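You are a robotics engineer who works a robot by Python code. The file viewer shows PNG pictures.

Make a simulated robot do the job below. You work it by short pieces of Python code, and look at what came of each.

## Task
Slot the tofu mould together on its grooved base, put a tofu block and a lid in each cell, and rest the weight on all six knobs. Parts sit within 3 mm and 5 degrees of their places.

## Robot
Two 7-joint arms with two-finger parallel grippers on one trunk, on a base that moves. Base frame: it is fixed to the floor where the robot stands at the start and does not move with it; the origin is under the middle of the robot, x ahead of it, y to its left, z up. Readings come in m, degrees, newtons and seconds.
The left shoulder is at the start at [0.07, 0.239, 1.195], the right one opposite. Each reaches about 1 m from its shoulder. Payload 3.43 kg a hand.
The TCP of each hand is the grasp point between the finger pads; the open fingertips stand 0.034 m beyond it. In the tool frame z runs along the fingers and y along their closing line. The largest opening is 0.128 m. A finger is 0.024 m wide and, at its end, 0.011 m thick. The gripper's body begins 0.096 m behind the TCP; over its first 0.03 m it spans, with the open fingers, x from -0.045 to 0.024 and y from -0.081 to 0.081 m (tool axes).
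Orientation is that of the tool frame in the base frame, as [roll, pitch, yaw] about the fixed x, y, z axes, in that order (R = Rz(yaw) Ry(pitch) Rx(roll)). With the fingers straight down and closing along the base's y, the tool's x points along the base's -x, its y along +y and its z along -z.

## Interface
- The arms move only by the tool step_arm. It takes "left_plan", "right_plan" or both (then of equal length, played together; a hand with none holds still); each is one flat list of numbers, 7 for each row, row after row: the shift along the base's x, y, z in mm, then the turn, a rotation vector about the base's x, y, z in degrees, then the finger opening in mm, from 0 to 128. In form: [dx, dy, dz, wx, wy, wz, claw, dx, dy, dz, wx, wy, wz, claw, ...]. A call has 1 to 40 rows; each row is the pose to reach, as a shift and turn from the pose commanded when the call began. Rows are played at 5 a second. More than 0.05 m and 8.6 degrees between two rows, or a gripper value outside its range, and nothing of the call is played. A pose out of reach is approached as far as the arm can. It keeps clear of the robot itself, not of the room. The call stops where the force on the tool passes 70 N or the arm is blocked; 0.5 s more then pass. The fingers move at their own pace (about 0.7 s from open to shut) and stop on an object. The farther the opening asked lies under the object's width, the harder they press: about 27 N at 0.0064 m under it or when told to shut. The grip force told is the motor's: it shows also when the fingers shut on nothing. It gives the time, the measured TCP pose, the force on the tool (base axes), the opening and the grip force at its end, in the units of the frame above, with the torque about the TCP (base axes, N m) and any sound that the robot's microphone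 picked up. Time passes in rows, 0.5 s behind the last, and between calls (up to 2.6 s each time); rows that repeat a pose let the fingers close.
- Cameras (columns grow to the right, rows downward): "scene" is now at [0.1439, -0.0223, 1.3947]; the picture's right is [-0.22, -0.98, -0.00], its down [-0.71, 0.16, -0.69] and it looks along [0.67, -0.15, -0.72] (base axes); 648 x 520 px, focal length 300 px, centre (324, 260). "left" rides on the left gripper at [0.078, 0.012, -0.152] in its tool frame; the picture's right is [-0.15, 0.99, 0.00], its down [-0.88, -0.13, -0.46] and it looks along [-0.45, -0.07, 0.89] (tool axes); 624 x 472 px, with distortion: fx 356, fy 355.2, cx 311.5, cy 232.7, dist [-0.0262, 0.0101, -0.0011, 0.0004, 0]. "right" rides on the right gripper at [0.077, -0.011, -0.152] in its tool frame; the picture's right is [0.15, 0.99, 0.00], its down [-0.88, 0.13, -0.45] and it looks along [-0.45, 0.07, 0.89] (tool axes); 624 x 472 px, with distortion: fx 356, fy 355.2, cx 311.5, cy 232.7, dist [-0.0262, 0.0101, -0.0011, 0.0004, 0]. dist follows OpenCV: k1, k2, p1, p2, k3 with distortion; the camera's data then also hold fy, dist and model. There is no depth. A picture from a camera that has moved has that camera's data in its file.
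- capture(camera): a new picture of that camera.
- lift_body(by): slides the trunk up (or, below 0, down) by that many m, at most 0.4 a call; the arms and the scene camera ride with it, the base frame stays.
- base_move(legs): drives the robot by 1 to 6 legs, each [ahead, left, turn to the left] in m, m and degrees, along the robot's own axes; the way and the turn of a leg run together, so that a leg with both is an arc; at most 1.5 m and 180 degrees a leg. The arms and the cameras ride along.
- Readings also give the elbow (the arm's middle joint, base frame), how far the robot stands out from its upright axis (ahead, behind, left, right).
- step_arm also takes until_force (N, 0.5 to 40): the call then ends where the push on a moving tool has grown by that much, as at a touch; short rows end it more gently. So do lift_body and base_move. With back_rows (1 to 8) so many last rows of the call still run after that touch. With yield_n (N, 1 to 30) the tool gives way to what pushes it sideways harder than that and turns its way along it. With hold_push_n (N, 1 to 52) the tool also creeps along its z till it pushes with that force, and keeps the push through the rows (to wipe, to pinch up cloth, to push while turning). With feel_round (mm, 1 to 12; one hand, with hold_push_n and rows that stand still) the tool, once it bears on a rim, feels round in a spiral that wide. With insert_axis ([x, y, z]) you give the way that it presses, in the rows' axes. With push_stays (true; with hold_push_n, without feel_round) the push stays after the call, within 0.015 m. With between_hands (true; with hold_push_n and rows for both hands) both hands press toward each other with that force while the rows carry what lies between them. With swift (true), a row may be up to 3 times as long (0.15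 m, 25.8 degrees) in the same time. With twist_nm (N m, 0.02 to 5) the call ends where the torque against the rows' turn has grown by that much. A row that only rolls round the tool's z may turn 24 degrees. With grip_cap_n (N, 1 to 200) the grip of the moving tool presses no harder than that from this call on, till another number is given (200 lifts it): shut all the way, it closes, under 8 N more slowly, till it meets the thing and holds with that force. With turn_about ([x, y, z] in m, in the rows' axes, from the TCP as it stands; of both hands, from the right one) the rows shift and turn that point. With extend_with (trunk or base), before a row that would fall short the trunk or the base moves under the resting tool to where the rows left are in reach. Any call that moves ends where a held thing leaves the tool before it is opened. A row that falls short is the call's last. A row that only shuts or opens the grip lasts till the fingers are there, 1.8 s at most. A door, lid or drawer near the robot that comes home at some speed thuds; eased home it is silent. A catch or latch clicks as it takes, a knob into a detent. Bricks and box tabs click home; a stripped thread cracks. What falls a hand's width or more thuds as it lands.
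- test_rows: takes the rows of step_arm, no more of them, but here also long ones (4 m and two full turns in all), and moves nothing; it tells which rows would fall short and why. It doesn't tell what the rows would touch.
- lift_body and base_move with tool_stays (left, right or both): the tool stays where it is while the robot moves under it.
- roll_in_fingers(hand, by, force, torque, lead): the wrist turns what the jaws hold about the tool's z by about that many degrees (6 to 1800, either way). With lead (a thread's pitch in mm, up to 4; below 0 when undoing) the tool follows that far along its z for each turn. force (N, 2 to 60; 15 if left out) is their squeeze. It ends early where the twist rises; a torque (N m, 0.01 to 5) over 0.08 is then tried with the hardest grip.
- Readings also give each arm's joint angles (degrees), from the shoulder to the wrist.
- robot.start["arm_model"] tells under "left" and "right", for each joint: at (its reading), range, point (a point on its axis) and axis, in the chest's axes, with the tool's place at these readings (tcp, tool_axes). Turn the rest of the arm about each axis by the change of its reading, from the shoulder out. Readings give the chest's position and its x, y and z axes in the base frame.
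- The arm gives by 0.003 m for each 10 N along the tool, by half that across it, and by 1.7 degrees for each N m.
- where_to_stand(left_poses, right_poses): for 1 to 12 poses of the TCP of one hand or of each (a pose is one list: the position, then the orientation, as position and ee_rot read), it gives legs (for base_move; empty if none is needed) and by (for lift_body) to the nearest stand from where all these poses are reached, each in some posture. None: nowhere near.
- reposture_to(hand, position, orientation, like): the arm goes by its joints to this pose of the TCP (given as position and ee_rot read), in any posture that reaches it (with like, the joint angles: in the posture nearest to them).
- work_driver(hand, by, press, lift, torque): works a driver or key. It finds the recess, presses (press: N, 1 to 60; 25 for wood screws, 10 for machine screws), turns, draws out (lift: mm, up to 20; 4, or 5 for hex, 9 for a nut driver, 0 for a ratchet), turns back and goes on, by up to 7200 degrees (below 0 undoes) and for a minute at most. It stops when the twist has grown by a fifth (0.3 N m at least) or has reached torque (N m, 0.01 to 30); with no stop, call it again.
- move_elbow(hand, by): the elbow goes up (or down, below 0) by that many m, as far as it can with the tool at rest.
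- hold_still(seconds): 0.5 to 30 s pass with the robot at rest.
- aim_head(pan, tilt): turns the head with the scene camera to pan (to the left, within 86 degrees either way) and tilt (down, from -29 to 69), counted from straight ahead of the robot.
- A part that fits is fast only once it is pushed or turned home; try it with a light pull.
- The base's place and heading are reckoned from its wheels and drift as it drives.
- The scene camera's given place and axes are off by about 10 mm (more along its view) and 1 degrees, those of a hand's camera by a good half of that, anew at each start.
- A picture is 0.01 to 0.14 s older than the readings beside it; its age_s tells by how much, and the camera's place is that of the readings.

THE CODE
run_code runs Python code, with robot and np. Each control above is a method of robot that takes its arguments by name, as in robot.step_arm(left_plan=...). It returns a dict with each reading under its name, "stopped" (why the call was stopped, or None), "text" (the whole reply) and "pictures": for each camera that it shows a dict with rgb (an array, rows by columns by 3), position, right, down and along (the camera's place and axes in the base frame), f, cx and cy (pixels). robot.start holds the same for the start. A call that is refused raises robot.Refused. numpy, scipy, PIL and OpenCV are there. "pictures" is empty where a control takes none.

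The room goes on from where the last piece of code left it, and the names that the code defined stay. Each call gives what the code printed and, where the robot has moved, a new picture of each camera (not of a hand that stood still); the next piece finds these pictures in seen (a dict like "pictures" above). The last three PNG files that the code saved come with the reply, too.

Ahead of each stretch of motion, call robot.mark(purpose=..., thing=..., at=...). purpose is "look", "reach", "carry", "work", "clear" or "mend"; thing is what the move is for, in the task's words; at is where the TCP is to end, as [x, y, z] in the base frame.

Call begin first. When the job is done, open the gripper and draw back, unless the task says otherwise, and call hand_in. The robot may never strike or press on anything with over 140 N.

Request:
begin()

```text
The code runs in /workdir/runs/start0.
clock: 0.0
left_position: [0.7216, -0.0131, 1.1316]
left_ee_rot: [179.9, -0.1, 179.9]
left_contact_force: [1.7, -0.5, -0.2]
left_torque: [-0.01, 0.0, -0.02]
left_grip_width: 0.1276
left_grip_force: 0.1
left_joint angles: [93.0, -1.1, -59.4, 52.1, 72.5, -115.5, 50.0]
left_elbow: [0.4968, 0.2015, 1.2379]
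right_position: [0.4099, -0.4423, 1.153]
right_ee_rot: [179.8, 0.0, -180.0]
right_contact_force: [0.2, 0.0, -1.4]
right_torque: [0.03, -0.02, 0.0]
right_grip_width: 0.1281
right_grip_force: 0.0
right_joint angles: [-5.3, 115.8, 20.5, 121.7, -60.9, 87.9, -142.9]
right_elbow: [0.1196, -0.6185, 1.3911]
trunk travel left (down, up): [-0.675, 0.265]
robot x, y, heading: [-0.0009, 0.001, 0.2]
stands out: [0.781, 0.299, 0.307, 0.71]
chest position: [0.0037, -0.0022, 1.1939]
chest axes: [[1.0, 0.0, -0.0038], [0.0, 1.0, 0.002], [0.0038, -0.002, 1.0]]
head pan, tilt: [-12.4, 46.2]
at 0 s; pictures: scene, right, left
```

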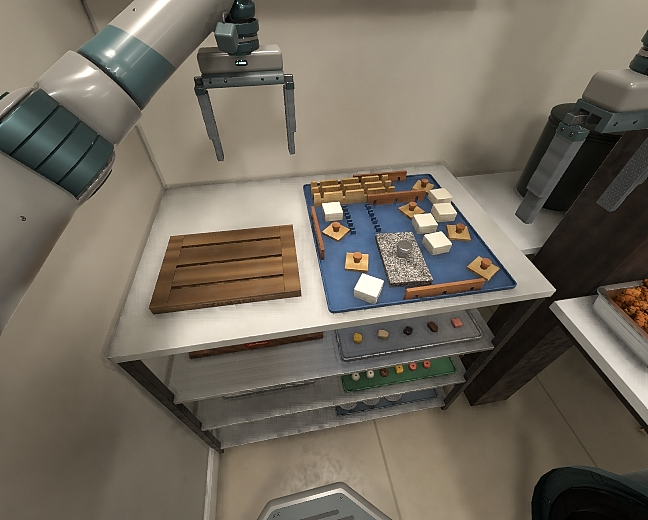

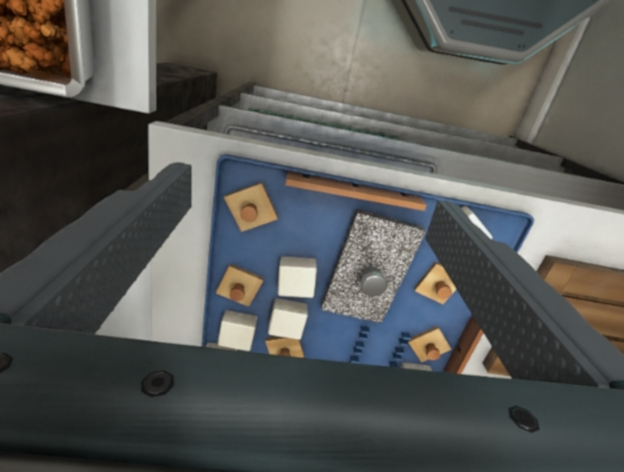

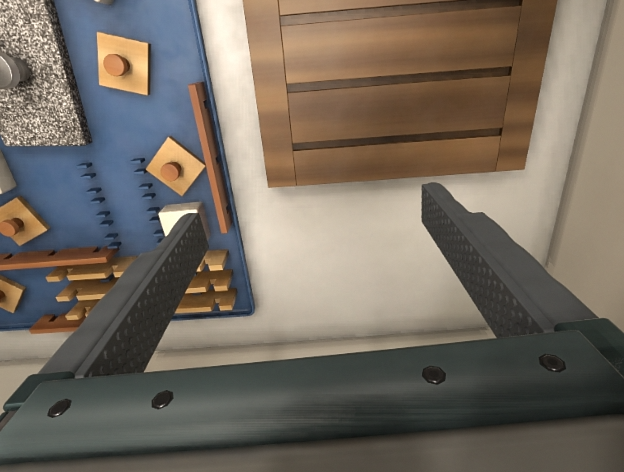

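```python
from PIL import Image
import cv2, json
S=robot.start
print(S.keys())
print(S['text'])
for k,p in S['pictures'].items():
    print(k,{a:b for a,b in p.items() if a!='rgb'})
print(S['arm_model'])
def crop(p,x0,y0,x1,y1,s,name):
    im=Image.fromarray(p['rgb'][y0:y1,x0:x1]).resize(((x1-x0)*s,(y1-y0)*s),Image.LANCZOS); im.save(name)
P0=S['pictures']
crop(P0['scene'],290,150,530,320,6,'a.png')
crop(P0['left'],0,0,320,350,4,'b.png')
crop(P0['scene'],130,200,330,330,6,'c.png')
```

```text
dict_keys(['stopped', 'text', 'clock', 'left_position', 'left_ee_rot', 'left_contact_force', 'left_torque', 'left_grip_width', 'left_grip_force', 'left_joint angles', 'left_elbow', 'right_position', 'right_ee_rot', 'right_contact_force', 'right_torque', 'right_grip_width', 'right_grip_force', 'right_joint angles', 'right_elbow', 'trunk travel left (down, up)', 'robot x, y, heading', 'stands out', 'chest position', 'chest axes', 'head pan, tilt', 'pictures', 'arm_model'])
clock: 0.0
left_position: [0.7216, -0.0131, 1.1316]
left_ee_rot: [179.9, -0.1, 179.9]
left_contact_force: [1.7, -0.5, -0.2]
left_torque: [-0.01, 0.0, -0.02]
left_grip_width: 0.1276
left_grip_force: 0.1
left_joint angles: [93.0, -1.1, -59.4, 52.1, 72.5, -115.5, 50.0]
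left_elbow: [0.4968, 0.2015, 1.2379]
right_position: [0.4099, -0.4423, 1.153]
right_ee_rot: [179.8, 0.0, -180.0]
right_contact_force: [0.2, 0.0, -1.4]
right_torque: [0.03, -0.02, 0.0]
right_grip_width: 0.1281
right_grip_force: 0.0
right_joint angles: [-5.3, 115.8, 20.5, 121.7, -60.9, 87.9, -142.9]
right_elbow: [0.1196, -0.6185, 1.3911]
trunk travel left (down, up): [-0.675, 0.265]
robot x, y, heading: [-0.0009, 0.001, 0.2]
stands out: [0.781, 0.299, 0.307, 0.71]
chest position: [0.0037, -0.0022, 1.1939]
chest axes: [[1.0, 0.0, -0.0038], [0.0, 1.0, 0.002], [0.0038, -0.002, 1.0]]
head pan, tilt: [-12.4, 46.2]
scene {'position': array([ 0.1439, -0.0223,  1.3947]), 'right': array([-0.2155, -0.9765, -0.0011]), 'down': array([-0.7077,  0.157 , -0.6888]), 'along': array([ 0.6728, -0.1476, -0.7249]), 'f': 299.5, 'cx': 324.0, 'cy': 260.0, 'age_s': 0.102}
right {'position': array([ 0.3331, -0.4548,  1.3051]), 'right': array([-1.457e-01,  9.893e-01,  2.000e-04]), 'down': array([0.8802, 0.1295, 0.4566]), 'along': array([ 0.4517,  0.0668, -0.8896]), 'f': 356.0, 'cx': 311.5, 'cy': 232.7, 'fy': 355.2, 'dist': array([-0.0262,  0.0101, -0.0011,  0.0004,  0.    ]), 'model': 'radial', 'age_s': 0.098}
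left {'position': array([ 0.6449, -0.0037,  1.2826]), 'right': array([ 1.467e-01,  9.892e-01, -4.000e-04]), 'down': array([ 0.8811, -0.1305,  0.4547]), 'along': array([ 0.4497, -0.067 , -0.8907]), 'f': 356.0, 'cx': 311.5, 'cy': 232.7, 'fy': 355.2, 'dist': array([-0.0262,  0.0101, -0.0011,  0.0004,  0.    ]), 'model': 'radial', 'age_s': 0.122}
{'left': {'at': [93.05, -1.05, -59.42, 52.1, 72.5, -115.52, 49.95], 'range': [[-66.0, 170.0], [-23.0, 147.0], [-147.0, 147.0], [2.0, 144.0], [-164.0, 164.0], [-115.0, 115.0], [-172.0, 172.0]], 'point': [[0.0655, 0.1657, 0.0003], [0.0655, 0.2418, 0.0001], [0.1938, 0.2395, 0.0074], [0.4917, 0.2059, 0.0411], [0.5805, 0.1484, 0.0794], [0.7128, -0.0095, 0.1793], [0.7131, -0.0096, 0.1243]], 'axis': [[0.0, -1.0, 0.002], [-0.0569, 0.002, 0.9984], [-0.9982, 0.0183, -0.0569], [0.0397, -0.5104, -0.859], [-0.5778, 0.6897, -0.4364], [-0.7655, -0.6434, -0.0032], [-0.0065, 0.0028, 1.0]], 'slides': [False, False, False, False, False, False, False], 'tcp': [0.7143, -0.0101, -0.0567], 'tool_axes': [[-1.0, 0.0, -0.0065], [0.0, 1.0, -0.0028], [0.0065, -0.0028, -1.0]]}, 'right': {'at': [-5.29, 115.82, 20.49, 121.67, -60.87, 87.93, -142.93], 'range': [[-66.0, 170.0], [-23.0, 147.0], [-147.0, 147.0], [2.0, 144.0], [-164.0, 164.0], [-115.0, 115.0], [-172.0, 172.0]], 'point': [[0.0655, -0.1609, 0.0009], [0.0655, -0.2371, 0.0011], [0.0705, -0.3526, 0.0571], [0.1134, -0.6173, 0.1952], [0.2168, -0.5748, 0.2078], [0.3994, -0.4369, 0.2004], [0.3997, -0.4371, 0.1454]], 'axis': [[0.0, -1.0, 0.002], [-0.9961, 0.0002, 0.0885], [0.0385, -0.8993, 0.4356], [-0.2741, 0.4097, 0.8701], [0.7976, 0.6024, -0.0324], [-0.6028, 0.7978, -0.0061], [0.0066, -0.0026, -1.0]], 'slides': [False, False, False, False, False, False, False], 'tcp': [0.401, -0.4376, -0.0356], 'tool_axes':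 [[-1.0, -0.0001, -0.0066], [-0.0001, 1.0, -0.0026], [0.0066, -0.0026, -1.0]]}}
at 0 s; pictures: a.png, b.png, c.png
```

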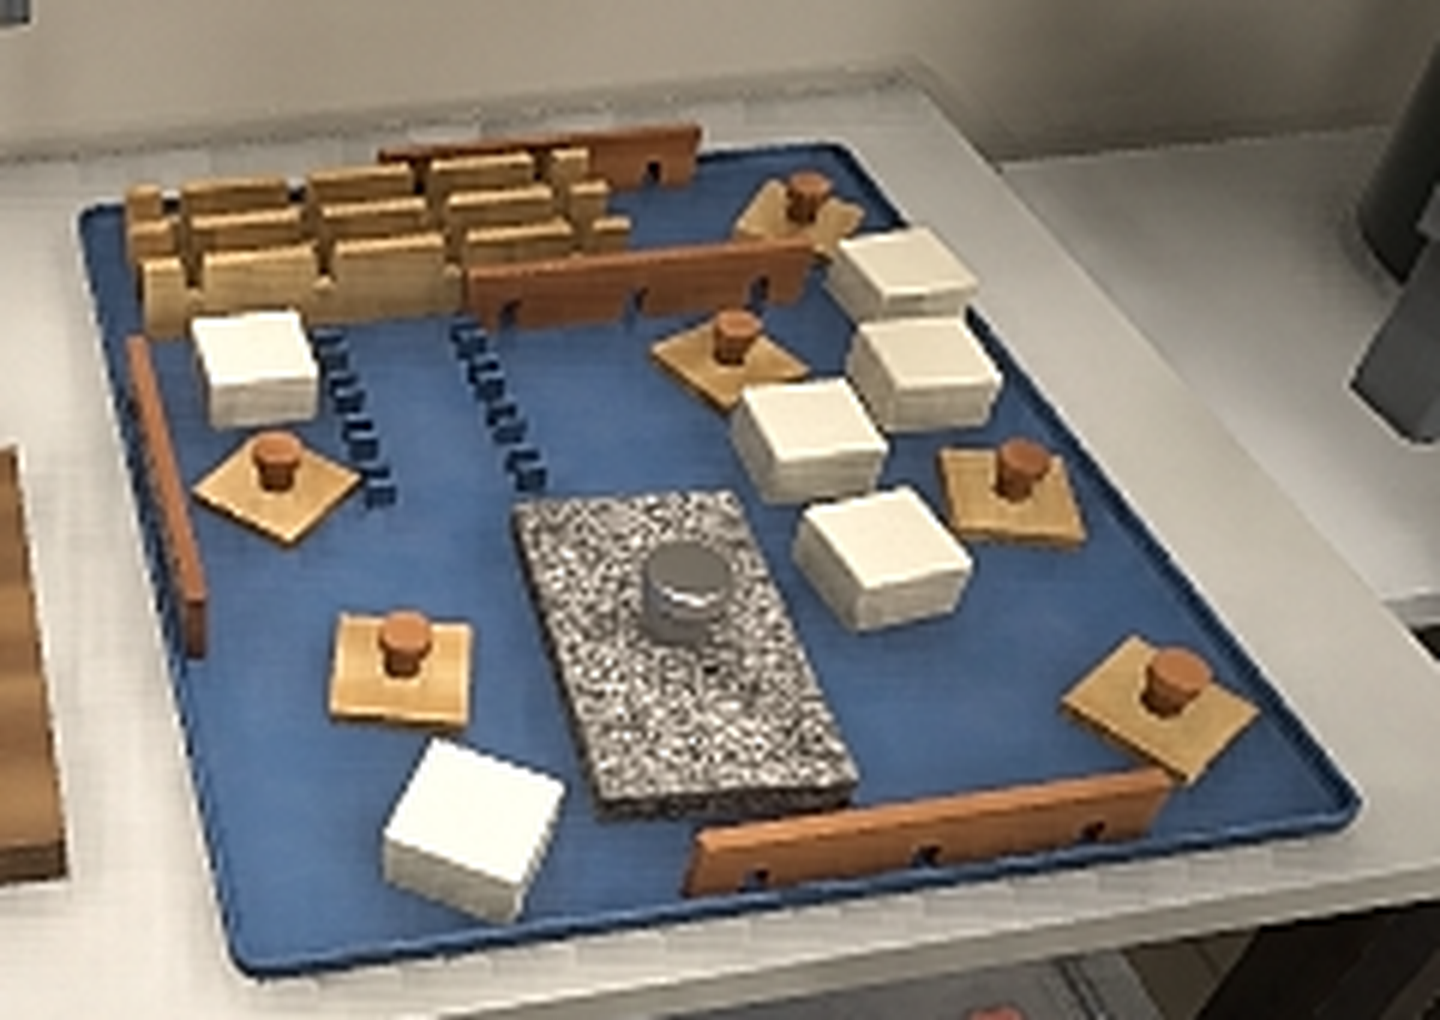

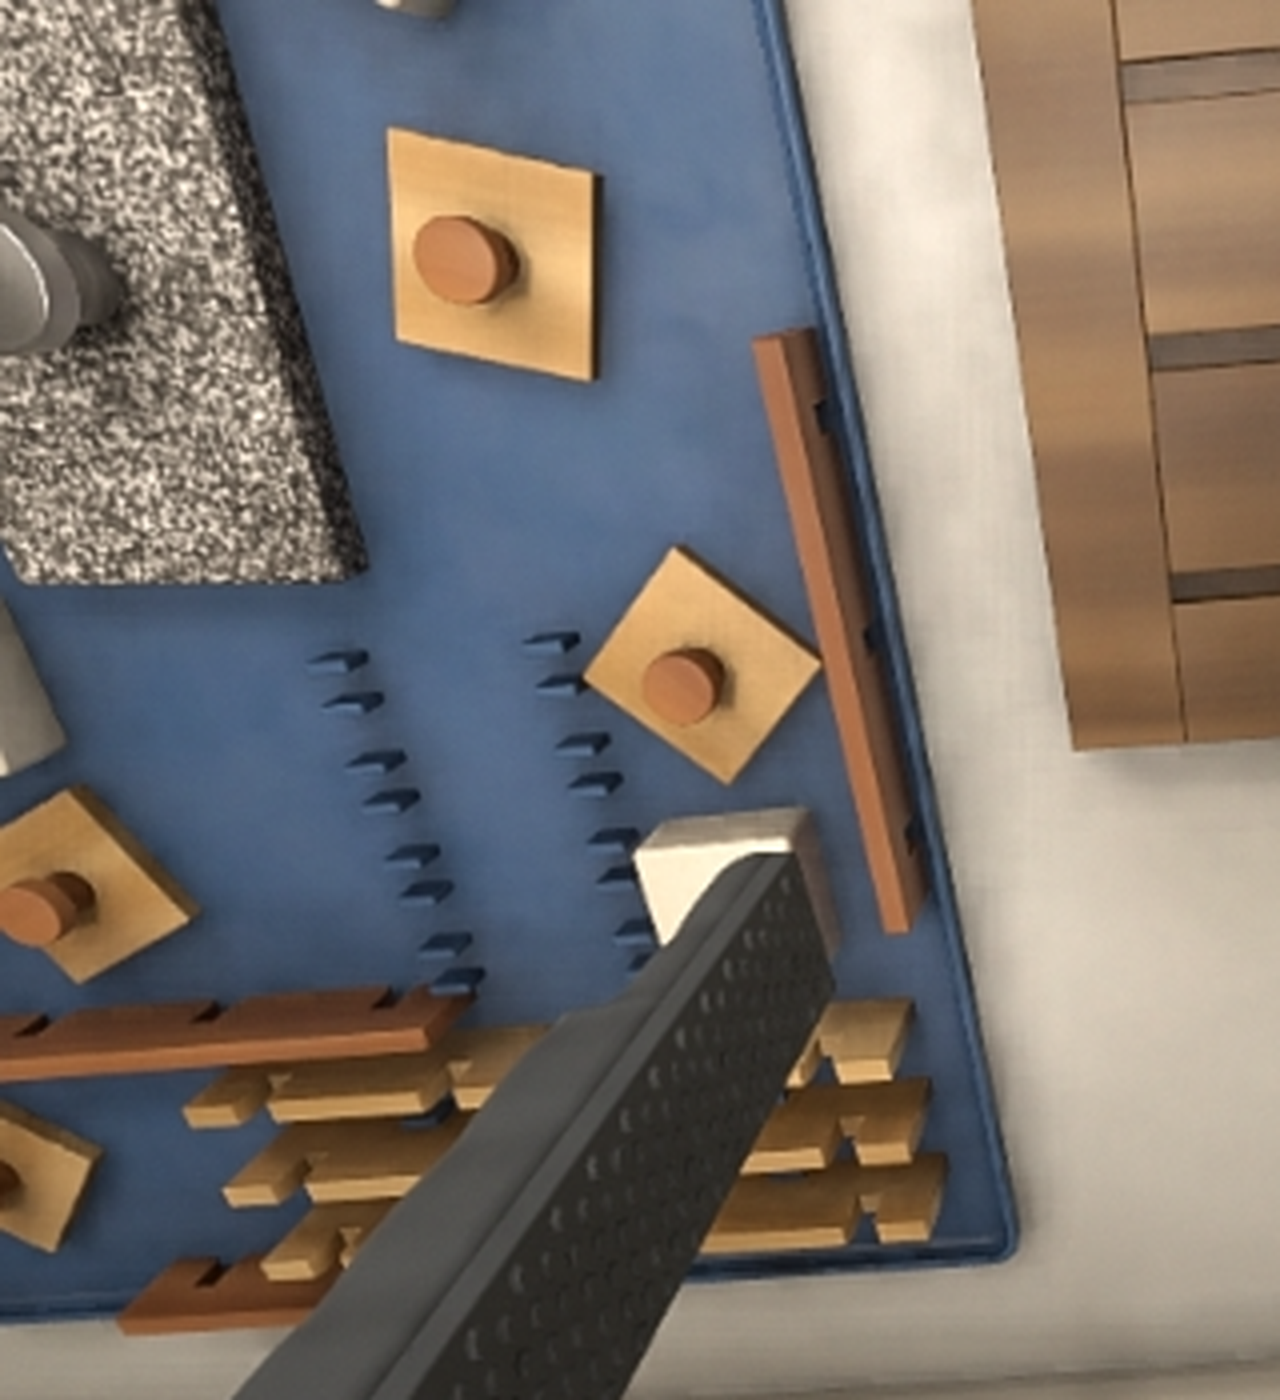

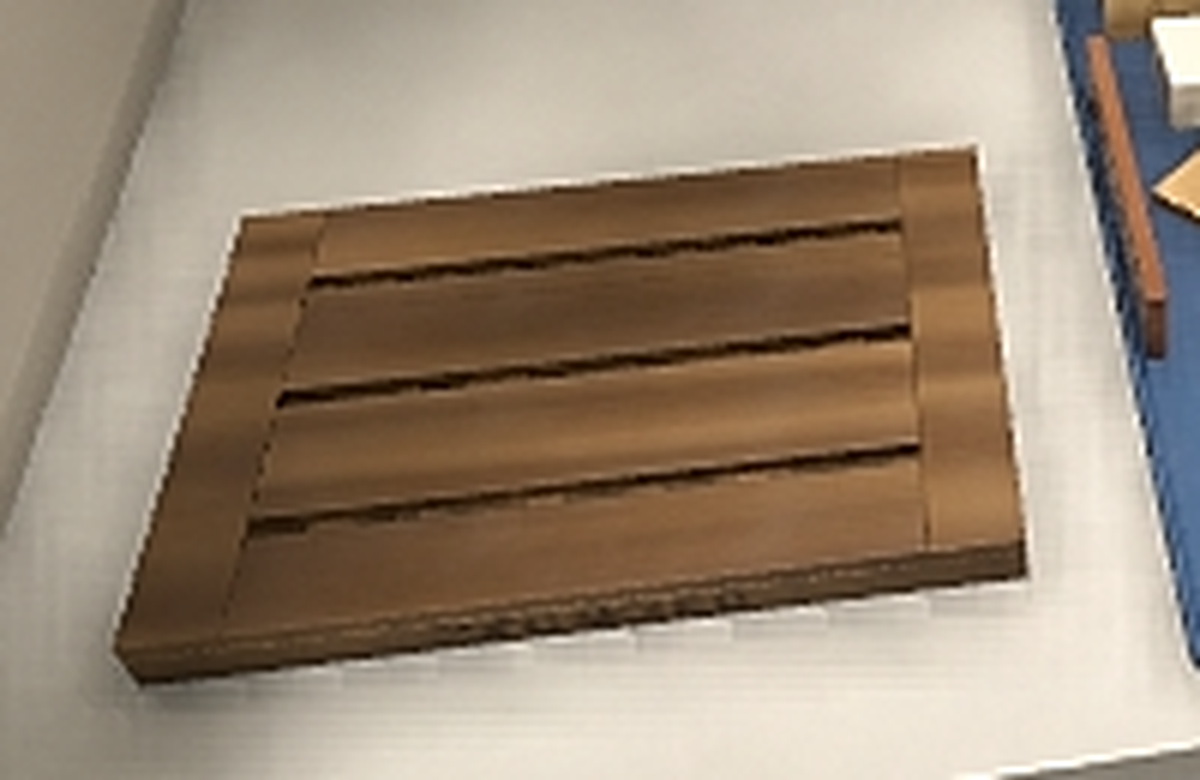

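```python
from scipy.spatial.transform import Rotation as Rot
from scipy.optimize import least_squares
np.set_printoptions(precision=4,suppress=True,linewidth=160)
def Kof(p): return np.array([[p['f'],0,p['cx']],[0,p.get('fy',p['f']),p['cy']],[0,0,1.]])
def Dof(p): return np.array(p.get('dist',np.zeros(5)),float)
def Rof(p):
    M=np.array([p['right'],p['down'],p['along']],float).T
    u,s,vt=np.linalg.svd(M); return u@vt
def ray(p,u,v):
    n=cv2.undistortPoints(np.array([[[u,v]]],float),Kof(p),Dof(p))[0,0]
    d=Rof(p)@np.array([n[0],n[1],1.]); return np.array(p['position'],float),d/np.linalg.norm(d)
def proj(p,X):
    X=np.atleast_2d(np.array(X,float)); c=(X-p['position'])@Rof(p)
    return cv2.projectPoints(c,np.zeros(3),np.zeros(3),Kof(p),Dof(p))[0][:,0]
def onz(p,u,v,z):
    o,d=ray(p,u,v); return o+d*(z-o[2])/d[2]
def tri(obs):
    A=np.zeros((3,3));b=np.zeros(3)
    for p,u,v in obs:
        o,d=ray(p,u,v); M=np.eye(3)-np.outer(d,d);A+=M;b+=M@o
    X=np.linalg.solve(A,b)
    return X,[np.round(proj(p,X)[0]-[u,v],1) for p,u,v in obs]
sc,L0,R0=P0['scene'],P0['left'],P0['right']
def ca(x,y): return (290+(x+.5)/6-.5,150+(y+.5)/6-.5)
def cb(x,y): return ((x+.5)/4-.5,(y+.5)/4-.5)
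def cc(x,y): return (130+(x+.5)/6-.5,200+(y+.5)/6-.5)
print('base far right',tri([(sc,*cc(975,147)),(L0,268,187)]))
print('base far left',tri([(sc,*cc(243,217)),(L0,526,169)]))
print('groove far right',tri([(sc,*cc(900,225)),(L0,293,146)]))
print('groove far left',tri([(sc,*cc(310,284)),(L0,502,132)]))
print('groove mid right',tri([(sc,*cc(910,331)),(L0,287.5,88)]))
print('groove mid left',tri([(sc,*cc(278,400)),(L0,511,71)]))
print('lid knob',tri([(sc,*ca(404,630)),(L0,*cb(457,260)),(R0,445,290)]))
print('lid knob2',tri([(sc,*ca(277,446)),(L0,*cb(680,686)),(R0,433,353)]))
print('wall top',tri([(sc,*ca(195,598)),(L0,*cb(767,340))]))
print('wall top',tri([(sc,*ca(137,340)),(L0,*cb(900,932))]))
print('tray corner',tri([(sc,*ca(85,212)),(L0,*cb(1012,1255))]))
crop(R0,140,110,560,380,4,'a.png')
crop(L0,230,0,570,200,4,'b.png')
```

```text
base far right (array([ 0.783 , -0.0757,  0.8696]), [array([ 0.8, -0.3]), array([ 1.9, -0.6])])
base far left (array([0.8109, 0.244 , 0.8613]), [array([2.3, 0.6]), array([5.1, 0.4])])
groove far right (array([ 0.7383, -0.0367,  0.8688]), [array([ 1. , -0.3]), array([ 2.3, -0.6])])
groove far left (array([0.7605, 0.2105, 0.8611]), [array([2.4, 0.5]), array([5.4, 0. ])])
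groove mid right (array([ 0.6757, -0.0327,  0.8657]), [array([ 0.9, -0.2]), array([ 2. , -0.5])])
groove mid left (array([0.6949, 0.2161, 0.8592]), [array([2.9, 0.5]), array([ 6.5, -0.4])])
lid knob (array([ 0.6238, -0.2102,  0.8734]), [array([0.2, 1.3]), array([-0.1, -1.4]), array([-0.4,  2.8])])
lid knob2 (array([ 0.746 , -0.1888,  0.8755]), [array([0.7, 0.9]), array([0.2, 1.1]), array([1. , 1.1])])
wall top (array([ 0.6561, -0.1312,  0.8827]), [array([ 0.5, -0.2]), array([ 1.2, -0.4])])
wall top (array([ 0.8291, -0.1403,  0.8855]), [array([ 0.3, -0.2]), array([ 0.8, -0.3])])
tray corner (array([ 0.9775, -0.1406,  0.8634]), [array([ 0.5, -0.3]), array([ 1.2, -0.6])])
at 0 s; pictures: a.png, b.png
```

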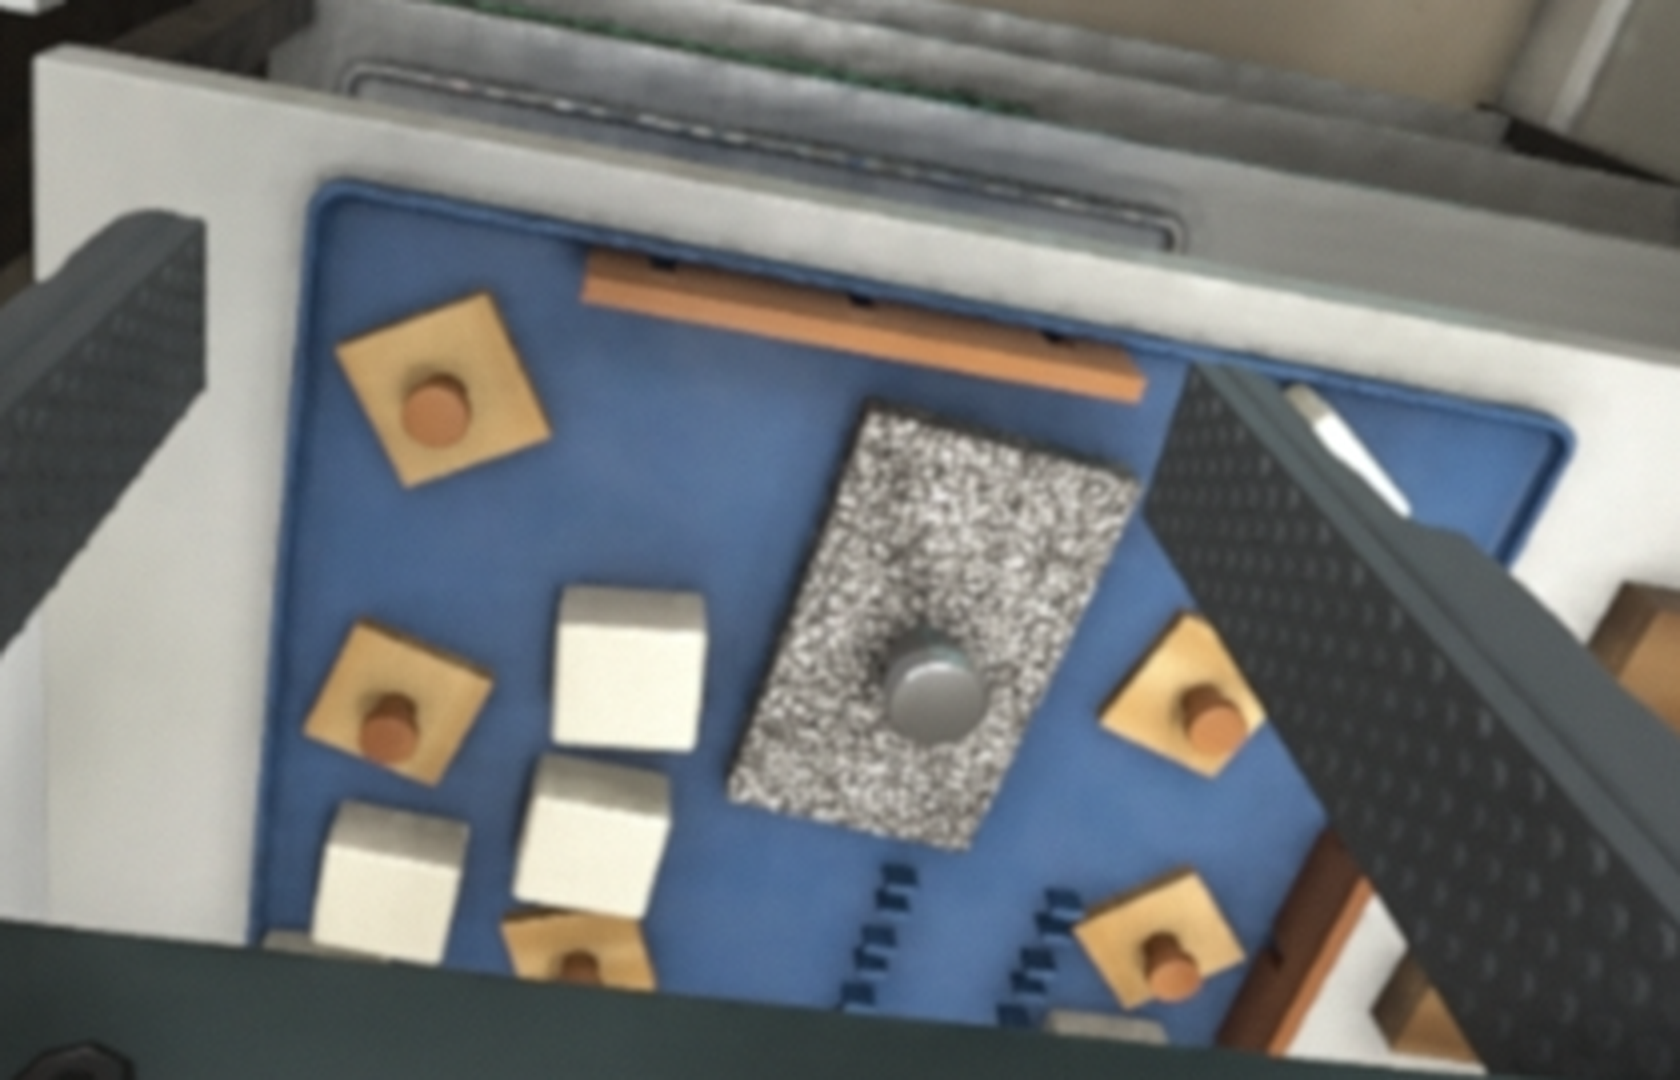

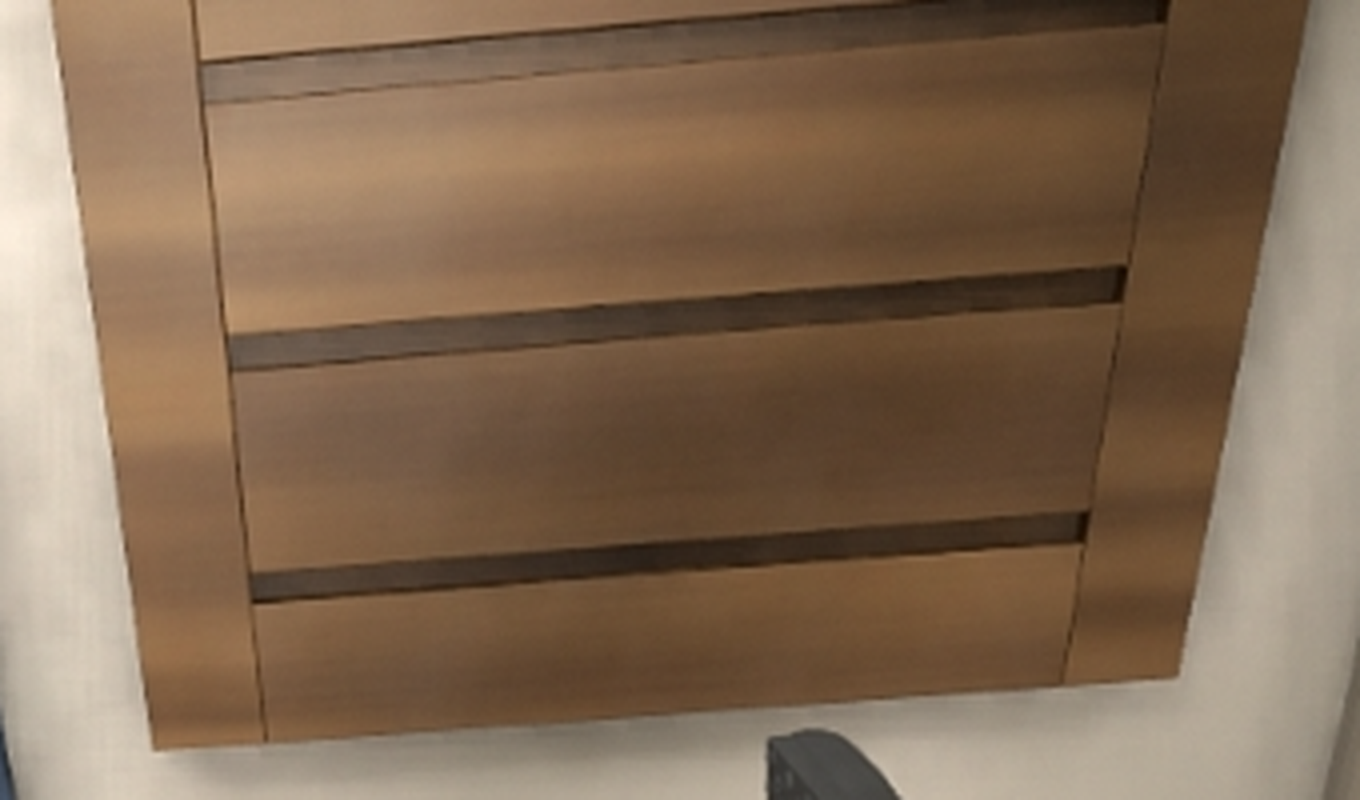

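```python
def cr(x,y): return (140+(x+.5)/4-.5,110+(y+.5)/4-.5)
print('table front right',tri([(sc,555,290),(R0,149,124)]))
for nm,uv in dict(fl=(108,358),fr=(555,290),br=(443,163),bl=(164,188)).items(): print(nm,onz(sc,*uv,0.845))
print('back edge L',onz(L0,10,362,.845),onz(L0,480,331,.845),'left edge',onz(L0,603,10,.845),onz(L0,548,270,.845))
print('robot base corners',tri([(sc,341,483),(R0,431,50)]),tri([(sc,270,501),(R0,520,62)]))
print('right counter corner',tri([(sc,551,304),(R0,156,111)]))
print('floor wall left',onz(sc,207,510,0),onz(sc,209,455,0))
print('table legs',onz(sc,221,452,0),onz(sc,444,409,0),'post',onz(sc,472,404,0),onz(sc,505,400,0))
for z in (.7,.75,.8): print('bin',onz(sc,520,195,z),onz(sc,548,207,z))
items=dict(c_far=(ca(540,140),.883),c_mid=(ca(640,255),.883),c_near=(ca(935,802),.883),c_left=(ca(165,465),.883),
 l1=(ca(385,243),.893),l2=(ca(370,203),.893),l3=(ca(357,170),.893),
 t1=(ca(475,810),.878),t2=(ca(250,345),.878),t3=(ca(885,535),.878),t4=(ca(810,420),.878),t5=(ca(925,352),.878),t6=(ca(900,257),.878),
 k1=(ca(404,630),.875),k2=(ca(277,446),.875),k3=(ca(1178,667),.875),k4=(ca(1022,455),.875),k5=(ca(737,324),.875),k6=(ca(808,185),.875),w=(ca(688,568),.895))
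for k,(uv,z) in items.items(): print(k,onz(sc,*uv,z))
def pose(x,y,z,yaw): return [x,y,z,180,0,yaw]
PP=[pose(.97,-.40,.90,90),pose(.95,-.27,.9,90),pose(.92,-.5,.89,180),pose(.53,-.5,.89,180),pose(.52,-.36,.9,90),pose(.69,.19,.9,180),pose(.62,.09,.9,90),pose(.76,.09,1.0,90),pose(.95,-.27,1.0,90)]
for h in ('left','right'):
    for sg in (1,-1):
        Q=[p[:5]+[p[5] if p[5]==180 else sg*p[5]] for p in PP]
        try: print(h,sg,robot.where_to_stand(**{h+'_poses':Q})['text'])
        except Exception as e: print(h,e)
```

```text
table front right (array([ 0.4497, -0.6503,  0.8317]), [array([1.3, 0.9]), array([1. , 2.3])])
fl [0.4893 0.3297 0.845 ]
fr [ 0.4453 -0.6344  0.845 ]
br [ 1.0374 -0.6641  0.845 ]
bl [1.0865 0.3086 0.845 ]
back edge L [ 1.0393 -0.5906  0.845 ] [1.0834 0.2071 0.845 ] left edge [0.6494 0.3069 0.845 ] [0.9783 0.2988 0.845 ]
robot base corners (array([ 0.2787, -0.1097,  0.1424]), [array([0.1, 0.1]), array([0. , 0.2])]) (array([0.2738, 0.1193, 0.2229]), [array([0.1, 0.1]), array([0. , 0.2])])
right counter corner (array([ 0.44  , -0.6584,  0.7871]), [array([0.8, 0.5]), array([0.6, 1.4])])
floor wall left [0.3223 0.3693 0.    ] [0.4944 0.3695 0.    ]
table legs [0.4946 0.3231 0.    ] [ 0.45  -0.624  0.   ] post [ 0.4423 -0.7544  0.    ] [ 0.4258 -0.9068  0.    ]
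bin [ 0.9703 -1.0119  0.7   ] [ 0.8766 -1.0643  0.7   ]
bin [ 0.9108 -0.9407  0.75  ] [ 0.8238 -0.9893  0.75  ]
bin [ 0.8513 -0.8694  0.8   ] [ 0.7711 -0.9143  0.8   ]
c_far [ 0.9615 -0.3874  0.883 ]
c_mid [ 0.8465 -0.3989  0.883 ]
c_near [ 0.4924 -0.3714  0.883 ]
c_left [ 0.7395 -0.1345  0.883 ]
l1 [ 0.87   -0.2724  0.893 ]
l2 [ 0.9064 -0.2751  0.893 ]
l3 [ 0.938  -0.2772  0.893 ]
t1 [ 0.529  -0.2078  0.878 ]
t2 [ 0.8228 -0.1928  0.878 ]
t3 [ 0.634  -0.4252  0.878 ]
t4 [ 0.7126 -0.4282  0.878 ]
t5 [ 0.748  -0.5039  0.878 ]
t6 [ 0.8233 -0.5299  0.878 ]
k1 [ 0.6267 -0.2103  0.875 ]
k2 [ 0.7507 -0.1881  0.875 ]
k3 [ 0.5402 -0.5048  0.875 ]
k4 [ 0.6723 -0.5122  0.875 ]
k5 [ 0.7919 -0.4285  0.875 ]
k6 [ 0.8998 -0.517   0.875 ]
w [ 0.617  -0.3251  0.895 ]
left 1 legs: [[0.15, -0.15, 0.0], [0.0, 0.0, -60.0]]
by: 0.1
left -1 legs: [[0.15, -0.15, 0.0], [0.0, 0.0, -60.0]]
by: 0.1
right 1 legs: [[0.15, 0.0, 0.0], [0.0, 0.0, 30.0]]
by: 0.1
right -1 legs: [[0.15, 0.0, 0.0], [0.0, 0.0, 30.0]]
by: 0.1
at 0 s; pictures: scene
```

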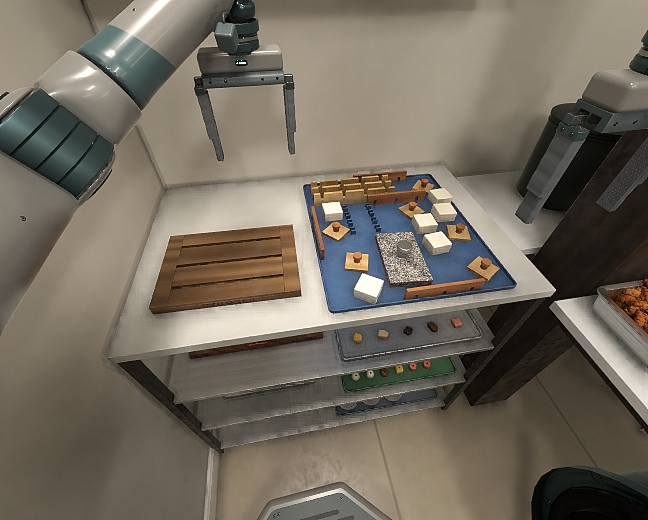

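```python
AM=S['arm_model']['left']
ax=np.array(AM['axis']);ax/=np.linalg.norm(ax,axis=1)[:,None];pt=np.array(AM['point']);q0=np.array(AM['at']);rng=np.array(AM['range'])
def fk(q):
    R=np.eye(3);t=np.zeros(3);el=None
    for i in range(7):
        if i==3: el=R@pt[3]+t
        Ri=Rot.from_rotvec(ax[i]*np.radians(q[i]-q0[i])).as_matrix()
        t=t+R@(pt[i]-Ri@pt[i]);R=R@Ri
    return R@np.array(AM['tcp'])+t,R@np.array(AM['tool_axes']).T,el
def Rtool(yaw): return Rot.from_euler('xyz',[180,0,yaw],degrees=True).as_matrix()
def ik(X,Rt,stand,qi):
    bx,by,h,z=stand;Rb=Rot.from_euler('z',h,degrees=True).as_matrix()
    Xc=Rb.T@(np.array(X)-[bx,by,z]);Rc=Rb.T@Rt
    mid=rng.mean(1);hw=(rng[:,1]-rng[:,0])/2
    def f(q):
        p,R,_=fk(q);return np.r_[(p-Xc)*1000,Rot.from_matrix(R@Rc.T).as_rotvec()*300,((q-mid)/hw)**3*.5]
    r=least_squares(f,np.clip(qi,rng[:,0]+1,rng[:,1]-1),bounds=(rng[:,0],rng[:,1]),max_nfev=60)
    return r.x,np.linalg.norm(r.fun[:6]),Rb@fk(r.x)[2]+[bx,by,z]
T=[('cfar',.96,-.36,.90,90),('l3',.94,-.277,1.0,90),('k6',.9,-.517,.89,150),('t6',.82,-.53,.89,170),('k3',.54,-.505,.89,150),('cnear',.49,-.34,.9,90),('t1',.53,-.21,.9,150),('t1hi',.53,-.21,1.0,150),('m1',.69,.19,.92,180),('m2',.62,.09,.92,90),('m3',.66,.03,1.0,180)]
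for stand in [(.12,-.27,-40,1.29),(.13,-.27,-30,1.29),(.13,-.27,-30,1.24),(.12,-.25,-35,1.27)]:
    print(stand)
    for n,x,y,z,yaw in T:
        q,e,el=ik([x,y,z],Rtool(yaw),stand,np.array([60,40,-60,80,70,-80,0.]))
        print('  ',n,np.round(q),round(e,1),np.round(el,2))
robot.mark(purpose='look',thing='the floor and counter to the right, before driving',at=S['left_position'])
r=robot.aim_head(pan=-75,tilt=35)
print(r['text'])
```

```text
(0.12, -0.27, -40, 1.29)
   cfar [ 71.  46. -79.  61.  80. -81. -35.] 0.0 [ 0.74 -0.11  1.19]
   l3 [ 83.  60. -87.  79.  87. -86. -31.] 0.0 [ 0.74 -0.01  1.26]
   k6 [ 72.  29. -79.  54.  76. -83.  34.] 0.0 [ 0.73 -0.23  1.18]
   t6 [ 66.  31. -72.  72.  69. -89.  68.] 0.0 [ 0.72 -0.21  1.14]
   k3 [ 65.  29. -86. 116.  67. -92.  96.] 0.0 [ 0.71 -0.21  1.13]
   cnear [ 63.  45. -94. 144.  60. -92.  49.] 0.7 [ 0.73 -0.1   1.14]
   t1 [   5.   55.  -26.  144.   58. -108.   69.] 34.8 [0.59 0.1  1.04]
   t1hi [  35.   66.  -40.  144.   85. -105.   79.] 66.2 [0.67 0.08 1.15]
   m1 [ 31. 118. -91. 109. 104. -32.  23.] 0.0 [0.51 0.23 1.44]
   m2 [ 12. 120. -80. 130.  68. -23. -21.] 0.0 [0.55 0.19 1.47]
   m3 [ 42. 119. -75. 133.  87. -55.  58.] 0.0 [0.49 0.25 1.43]
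(0.13, -0.27, -30, 1.29)
   cfar [ 75.  29. -83.  50.  80. -81. -39.] 0.0 [ 0.72 -0.12  1.19]
   l3 [ 86.  45. -92.  72.  89. -85. -33.] 0.0 [ 0.73 -0.01  1.27]
   k6 [ 75.  11. -83.  37.  77. -81.  26.] 0.0 [ 0.69 -0.26  1.18]
   t6 [ 71.  16. -79.  61.  71. -86.  64.] 0.0 [ 0.7  -0.22  1.16]
   k3 [  76.   17. -100.  110.   73.  -82.   95.] 0.0 [ 0.71 -0.22  1.18]
   cnear [  74.   32. -105.  138.   64.  -85.   49.] 0.0 [ 0.72 -0.1   1.18]
   t1 [  22.   48.  -44.  144.   57. -113.   72.] 13.5 [0.58 0.1  1.02]
   t1hi [  44.   50.  -48.  144.   82. -115.   83.] 42.7 [0.66 0.07 1.1 ]
   m1 [ 29. 110. -73. 111.  94. -44.  32.] 0.0 [0.47 0.29 1.4 ]
   m2 [ 19. 110. -66. 131.  73. -44. -27.] 0.0 [0.49 0.28 1.41]
   m3 [ 21. 108. -47. 133.  87. -61.  63.] 0.0 [0.5  0.28 1.4 ]
(0.13, -0.27, -30, 1.24)
   cfar [ 80.  31. -87.  54.  84. -84. -37.] 0.0 [ 0.73 -0.11  1.18]
   l3 [ 91.  45. -93.  72.  91. -88. -33.] 0.0 [ 0.73 -0.01  1.24]
   k6 [ 79.  13. -84.  43.  81. -84.  29.] 0.0 [ 0.7  -0.25  1.16]
   t6 [ 76.  18. -81.  65.  76. -89.  66.] 0.0 [ 0.71 -0.21  1.14]
   k3 [ 82.  17. -99. 112.  79. -82.  97.] 0.0 [ 0.71 -0.22  1.18]
   cnear [  82.   32. -104.  142.   72.  -84.   52.] 0.0 [ 0.73 -0.11  1.18]
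   t1 [  33.   49.  -45.  144.   69. -115.   77.] 31.5 [0.62 0.08 1.  ]
   t1hi [  57.   51.  -51.  144.   94. -113.   88.] 47.0 [0.69 0.06 1.1 ]
   m1 [ 39. 113. -75. 113.  96. -53.  30.] 0.0 [0.44 0.3  1.35]
   m2 [ 31. 114. -69. 133.  81. -51. -33.] 0.0 [0.45 0.29 1.37]
   m3 [ 29. 111. -45. 133.  94. -67.  60.] 0.0 [0.48 0.28 1.36]
(0.12, -0.25, -35, 1.27)
   cfar [ 76.  35. -84.  53.  82. -82. -37.] 0.0 [ 0.73 -0.11  1.19]
   l3 [ 89.  50. -93.  73.  90. -86. -32.] 0.0 [ 0.73 -0.01  1.26]
   k6 [ 67.  13. -51.  41.  50. -93.  24.] 0.0 [ 0.68 -0.26  1.13]
   t6 [ 64.  18. -59.  63.  58. -97.  61.] 0.0 [ 0.69 -0.22  1.1 ]
   k3 [ 73.  21. -93. 111.  72. -87.  95.] 0.0 [ 0.71 -0.21  1.15]
   cnear [ 72.  37. -99. 140.  66. -89.  50.] 0.0 [ 0.73 -0.1   1.16]
   t1 [  21.   49.  -38.  144.   62. -115.   74.] 23.1 [0.6  0.09 1.  ]
   t1hi [  47.   54.  -45.  144.   87. -114.   86.] 47.1 [0.68 0.06 1.1 ]
   m1 [ 34. 115. -81. 113.  96. -43.  32.] 0.0 [0.47 0.29 1.4 ]
   m2 [ 25. 115. -73. 133.  75. -42. -26.] 0.0 [0.5  0.27 1.41]
   m3 [ 38. 111. -60. 134.  89. -64.  63.] 0.0 [0.49 0.28 1.38]
clock: 1.7
left_position: [0.7214, -0.013, 1.1316]
left_ee_rot: [179.9, -0.1, 179.9]
left_contact_force: [-0.4, -0.3, 0.8]
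left_torque: [0.0, 0.03, 0.0]
left_grip_width: 0.1276
left_grip_force: 0.0
left_joint angles: [93.1, -1.1, -59.4, 52.0, 72.5, -115.6, 49.9]
left_elbow: [0.4968, 0.2015, 1.2379]
right_position: [0.4095, -0.442, 1.1528]
right_ee_rot: [179.8, -0.1, -180.0]
right_contact_force: [-0.2, 0.5, 0.5]
right_torque: [0.04, 0.02, -0.02]
right_grip_width: 0.1281
right_grip_force: 0.2
right_joint angles: [-5.3, 115.8, 20.5, 121.7, -60.8, 87.9, -142.9]
right_elbow: [0.1196, -0.6185, 1.3911]
trunk travel left (down, up): [-0.675, 0.265]
robot x, y, heading: [-0.0009, 0.001, 0.2]
stands out: [0.781, 0.299, 0.307, 0.71]
chest position: [0.0037, -0.0022, 1.1939]
chest axes: [[1.0, 0.0, -0.0037], [0.0, 1.0, 0.002], [0.0037, -0.002, 1.0]]
head pan, tilt: [-75.0, 35.0]
at 2 s; pictures: scene
```

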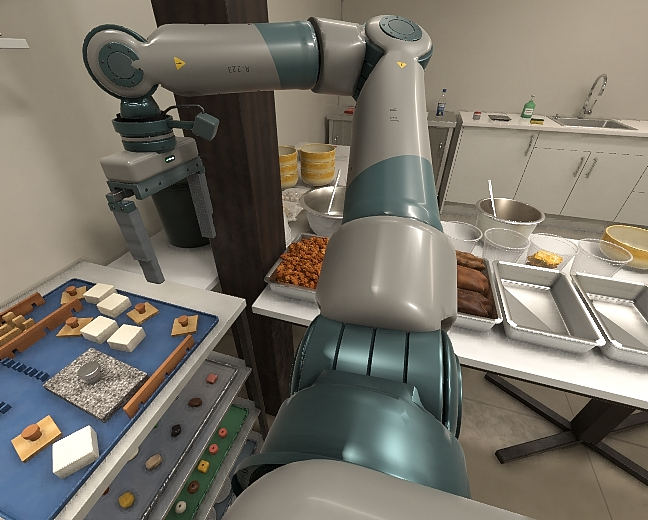

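```python
SC1=r['pictures'].get('scene') if r['pictures'] else seen['scene']
T=[('cfar',.96,-.36,.90,90),('cfarhi',.96,-.36,1.0,90),('k6',.9,-.517,.89,150),('t6',.82,-.53,.89,170),('k3',.54,-.505,.89,150),('cnear',.49,-.40,.9,90),('cnearhi',.49,-.40,.98,90),('t1',.53,-.21,.9,150),('t1hi',.53,-.21,.98,150),('m1',.69,.19,.92,180),('m2',.62,.09,.92,90),('m3',.66,.03,1.0,180)]
for stand in [(.12,-.33,-30,1.36),(.12,-.33,-30,1.42),(.13,-.36,-20,1.34),(.13,-.33,-25,1.38)]:
    print(stand)
    for n,x,y,z,yaw in T:
        q,e,el=ik([x,y,z],Rtool(yaw),stand,np.array([60,40,-60,80,70,-80,0.]))
        print('  ',n,np.round(q),round(e,1),np.round(el,2))
p=SC1
print('post',[onz(p,*uv,0) for uv in [(262,415),(280,430)]], 'counter edge',[onz(p,*uv,.79) for uv in [(252,306),(450,352),(640,405)]],'foot',onz(p,497,460,0.02))
```

```text
(0.12, -0.33, -30, 1.36)
   cfar [ 67.  32. -78.  47.  77. -77. -46.] 0.0 [ 0.7  -0.16  1.22]
   cfarhi [ 77.  37. -85.  57.  83. -82. -40.] 0.0 [ 0.72 -0.13  1.28]
   k6 [ 66.  16. -71.  40.  66. -80.  23.] 0.0 [ 0.68 -0.27  1.2 ]
   t6 [ 60.  21. -70.  64.  62. -85.  59.] 0.0 [ 0.67 -0.23  1.17]
   k3 [ 59.  25. -90. 112.  59. -88.  88.] 0.0 [ 0.67 -0.19  1.15]
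   cnear [  62.   34. -102.  131.   55.  -85.   41.] 0.0 [ 0.69 -0.13  1.18]
   cnearhi [ 71.  34. -99. 138.  65. -89.  46.] 0.0 [ 0.71 -0.14  1.24]
   t1 [ 40.  67. -84. 141.  47. -81.  77.] 0.0 [0.6  0.11 1.21]
   t1hi [  13.   58.  -33.  144.   61. -106.   63.] 26.1 [0.55 0.11 1.13]
   m1 [ 22. 104. -78.  97. 102. -35.  19.] 0.0 [0.49 0.22 1.43]
   m2 [ 11. 106. -70. 119.  72. -32. -33.] 0.0 [0.5  0.21 1.45]
   m3 [ 22. 107. -61. 124.  82. -50.  55.] 0.0 [0.49 0.22 1.46]
(0.12, -0.33, -30, 1.42)
   cfar [ 62.  26. -72.  35.  72. -73. -53.] 0.0 [ 0.69 -0.19  1.24]
   cfarhi [ 71.  35. -80.  52.  78. -80. -43.] 0.0 [ 0.71 -0.14  1.3 ]
   k6 [ 63.   9. -67.  23.  63. -73.  14.] 0.0 [ 0.65 -0.32  1.24]
   t6 [ 57.  18. -71.  56.  60. -79.  55.] 0.0 [ 0.66 -0.24  1.2 ]
   k3 [ 51.  24. -88. 106.  52. -87.  82.] 0.0 [ 0.64 -0.19  1.17]
   cnear [ 52.  35. -98. 124.  47. -85.  34.] 0.0 [ 0.66 -0.11  1.19]
   cnearhi [  64.   35. -101.  133.   57.  -87.   42.] 0.0 [ 0.69 -0.13  1.25]
   t1 [ 30.  64. -80. 134.  41. -77.  73.] 0.0 [0.58 0.11 1.23]
   t1hi [ 44.  68. -85. 143.  49. -82.  78.] 0.0 [0.61 0.11 1.28]
   m1 [ 11.  97. -72.  91. 102. -30.  19.] 0.0 [0.52 0.22 1.45]
   m2 [  3.  99. -67. 113.  65. -30. -28.] 0.0 [0.52 0.21 1.46]
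   m3 [ 14. 101. -60. 120.  75. -45.  59.] 0.0 [0.51 0.21 1.48]
(0.13, -0.36, -20, 1.34)
   cfar [ 71.  20. -80.  39.  76. -78. -52.] 0.0 [ 0.68 -0.18  1.21]
   cfarhi [ 80.  25. -86.  49.  83. -84. -46.] 0.0 [ 0.7  -0.15  1.27]
   k6 [ 71.   4. -81.  32.  73. -78.  18.] 0.0 [ 0.66 -0.3   1.2 ]
   t6 [ 70.  13. -88.  60.  74. -79.  59.] 0.0 [ 0.67 -0.23  1.2 ]
   k3 [  70.   17. -102.  112.   65.  -82.   89.] 0.0 [ 0.67 -0.2   1.19]
   cnear [  65.   28. -103.  131.   58.  -87.   36.] 0.0 [ 0.67 -0.11  1.17]
   cnearhi [  76.   27. -101.  137.   69.  -88.   42.] 0.0 [ 0.69 -0.13  1.24]
   t1 [ 52.  61. -90. 140.  52. -83.  71.] 0.0 [0.57 0.12 1.2 ]
   t1hi [  26.   53.  -42.  144.   65. -111.   61.] 17.4 [0.52 0.11 1.11]
   m1 [ 18.  97. -57.  95.  94. -51.  19.] 0.0 [0.43 0.24 1.37]
   m2 [ 14. 100. -57. 117.  77. -48. -44.] 0.0 [0.43 0.24 1.39]
   m3 [ 13.  97. -38. 121.  83. -66.  49.] 0.0 [0.44 0.24 1.38]
(0.13, -0.33, -25, 1.38)
   cfar [ 66.  23. -76.  38.  73. -76. -50.] 0.0 [ 0.69 -0.18  1.23]
   cfarhi [ 76.  29. -84.  51.  81. -82. -43.] 0.0 [ 0.71 -0.14  1.29]
   k6 [ 67.   5. -76.  26.  69. -75.  16.] 0.0 [ 0.66 -0.3   1.22]
   t6 [ 65.  14. -81.  57.  68. -79.  58.] 0.0 [ 0.67 -0.24  1.2 ]
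   k3 [ 58.  19. -93. 107.  57. -87.  85.] 0.0 [ 0.66 -0.19  1.16]
   cnear [ 55.  30. -97. 127.  52. -90.  34.] 0.0 [ 0.66 -0.11  1.16]
   cnearhi [  72.   28. -103.  134.   64.  -86.   44.] 0.0 [ 0.7  -0.14  1.25]
   t1 [ 43.  61. -88. 138.  46. -82.  75.] 0.0 [0.59 0.11 1.21]
   t1hi [  21.   55.  -46.  144.   56. -105.   65.] 10.6 [0.54 0.12 1.14]
   m1 [ 14.  98. -65.  96.  94. -40.  24.] 0.0 [0.48 0.25 1.41]
   m2 [  9.  99. -62. 118.  69. -40. -34.] 0.0 [0.48 0.25 1.42]
   m3 [ 18.  99. -52. 123.  78. -58.  56.] 0.0 [0.48 0.25 1.42]
post [array([ 0.5499, -0.7343,  0.    ]), array([ 0.4423, -0.6928,  0.    ])] counter edge [array([ 0.4531, -0.6701,  0.79  ]), array([-0.1022, -0.6496,  0.79  ]), array([-0.487 , -0.6111,  0.79  ])] foot [-0.4777 -0.807   0.02  ]
at 2 s; pictures: none, as the robot has not moved
```

```python
def brief(r,h='left'):
    print('stopped',r['stopped'],'| pos',r[h+'_position'],'rot',r[h+'_ee_rot'],'F',r[h+'_contact_force'],'T',r[h+'_torque'],'w',r[h+'_grip_width'],'gf',r[h+'_grip_force'],'q',r[h+'_joint angles'],'el',r[h+'_elbow'],'chest',r['chest position'])
    ex=[l for l in r['text'].split('\n') if not any(l.startswith(k) for k in ('left_','right_','clock','trunk','robot x','stands','chest','head'))]
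    if ex: print('   ',ex)
robot.mark(purpose='reach',thing='stand from which the mould parts and the grooved base are in reach',at=[0.72,-0.013,1.13])
r=robot.lift_body(by=0.165,tool_stays='left'); brief(r)
# arc of leg 1, then straight
th=np.radians(-30); a,l=0.03,-0.10
d1=np.array([a*np.sin(th)/th-l*(1-np.cos(th))/th, a*(1-np.cos(th))/th+l*np.sin(th)/th])
rem=np.array([.12,-.33])-d1; c,s=np.cos(th),np.sin(th)
leg2=[float(c*rem[0]+s*rem[1]),float(-s*rem[0]+c*rem[1]),0.]
print(d1,leg2)
if r['stopped'] is None:
    r=robot.base_move(legs=[[a,l,-30.],leg2],tool_stays='left'); print(r['text'])
    r=robot.aim_head(pan=50,tilt=52)
```

```text
stopped None | pos [0.7229, -0.0146, 1.1313] rot [179.9, -0.1, 179.9] F [0.4, 0.1, 0.7] T [-0.04, 0.04, 0.0] w 0.1276 gf 0.0 q [78.9, 2.4, -64.2, 60.4, 67.0, -105.7, 52.2] el [0.4931, 0.227, 1.291] chest [0.0045, -0.0026, 1.3592]
[ 0.0031 -0.1032] [0.21468789561385468, -0.13797159631884862, 0.0]
clock: 9.6
left_position: [0.7221, -0.0056, 1.1311]
left_ee_rot: [-180.0, -0.1, -179.4]
left_contact_force: [0.3, 0.5, -0.7]
left_torque: [-0.01, -0.03, 0.0]
left_grip_width: 0.1276
left_grip_force: 0.1
left_joint angles: [72.3, 28.1, -57.5, 84.5, 70.9, -111.2, 61.8]
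left_elbow: [0.5405, 0.2605, 1.2596]
right_position: [0.31, -0.5686, 1.3191]
right_ee_rot: [179.9, -0.2, 167.2]
right_contact_force: [1.3, 0.5, -0.4]
right_torque: [0.01, 0.0, 0.01]
right_grip_width: 0.1281
right_grip_force: 0.2
right_joint angles: [-5.2, 115.6, 20.4, 121.6, -60.9, 88.0, -143.1]
right_elbow: [-0.0164, -0.678, 1.5518]
trunk travel left (down, up): [-0.84, 0.1]
robot x, y, heading: [0.0106, -0.0454, -12.9]
stands out: [0.744, 0.299, 0.504, 0.71]
chest position: [0.0129, -0.048, 1.3601]
chest axes: [[0.9746, -0.2238, -0.0035], [0.2238, 0.9746, 0.001], [0.0032, -0.0018, 1.0]]
head pan, tilt: [-75.0, 35.0]
stops so far: 1
stopped in leg 1: the robot was blocked (the scanner: something stands in an arm's way); the commanded pose is now the measured one
at 12 s; pictures: scene, right, left
```

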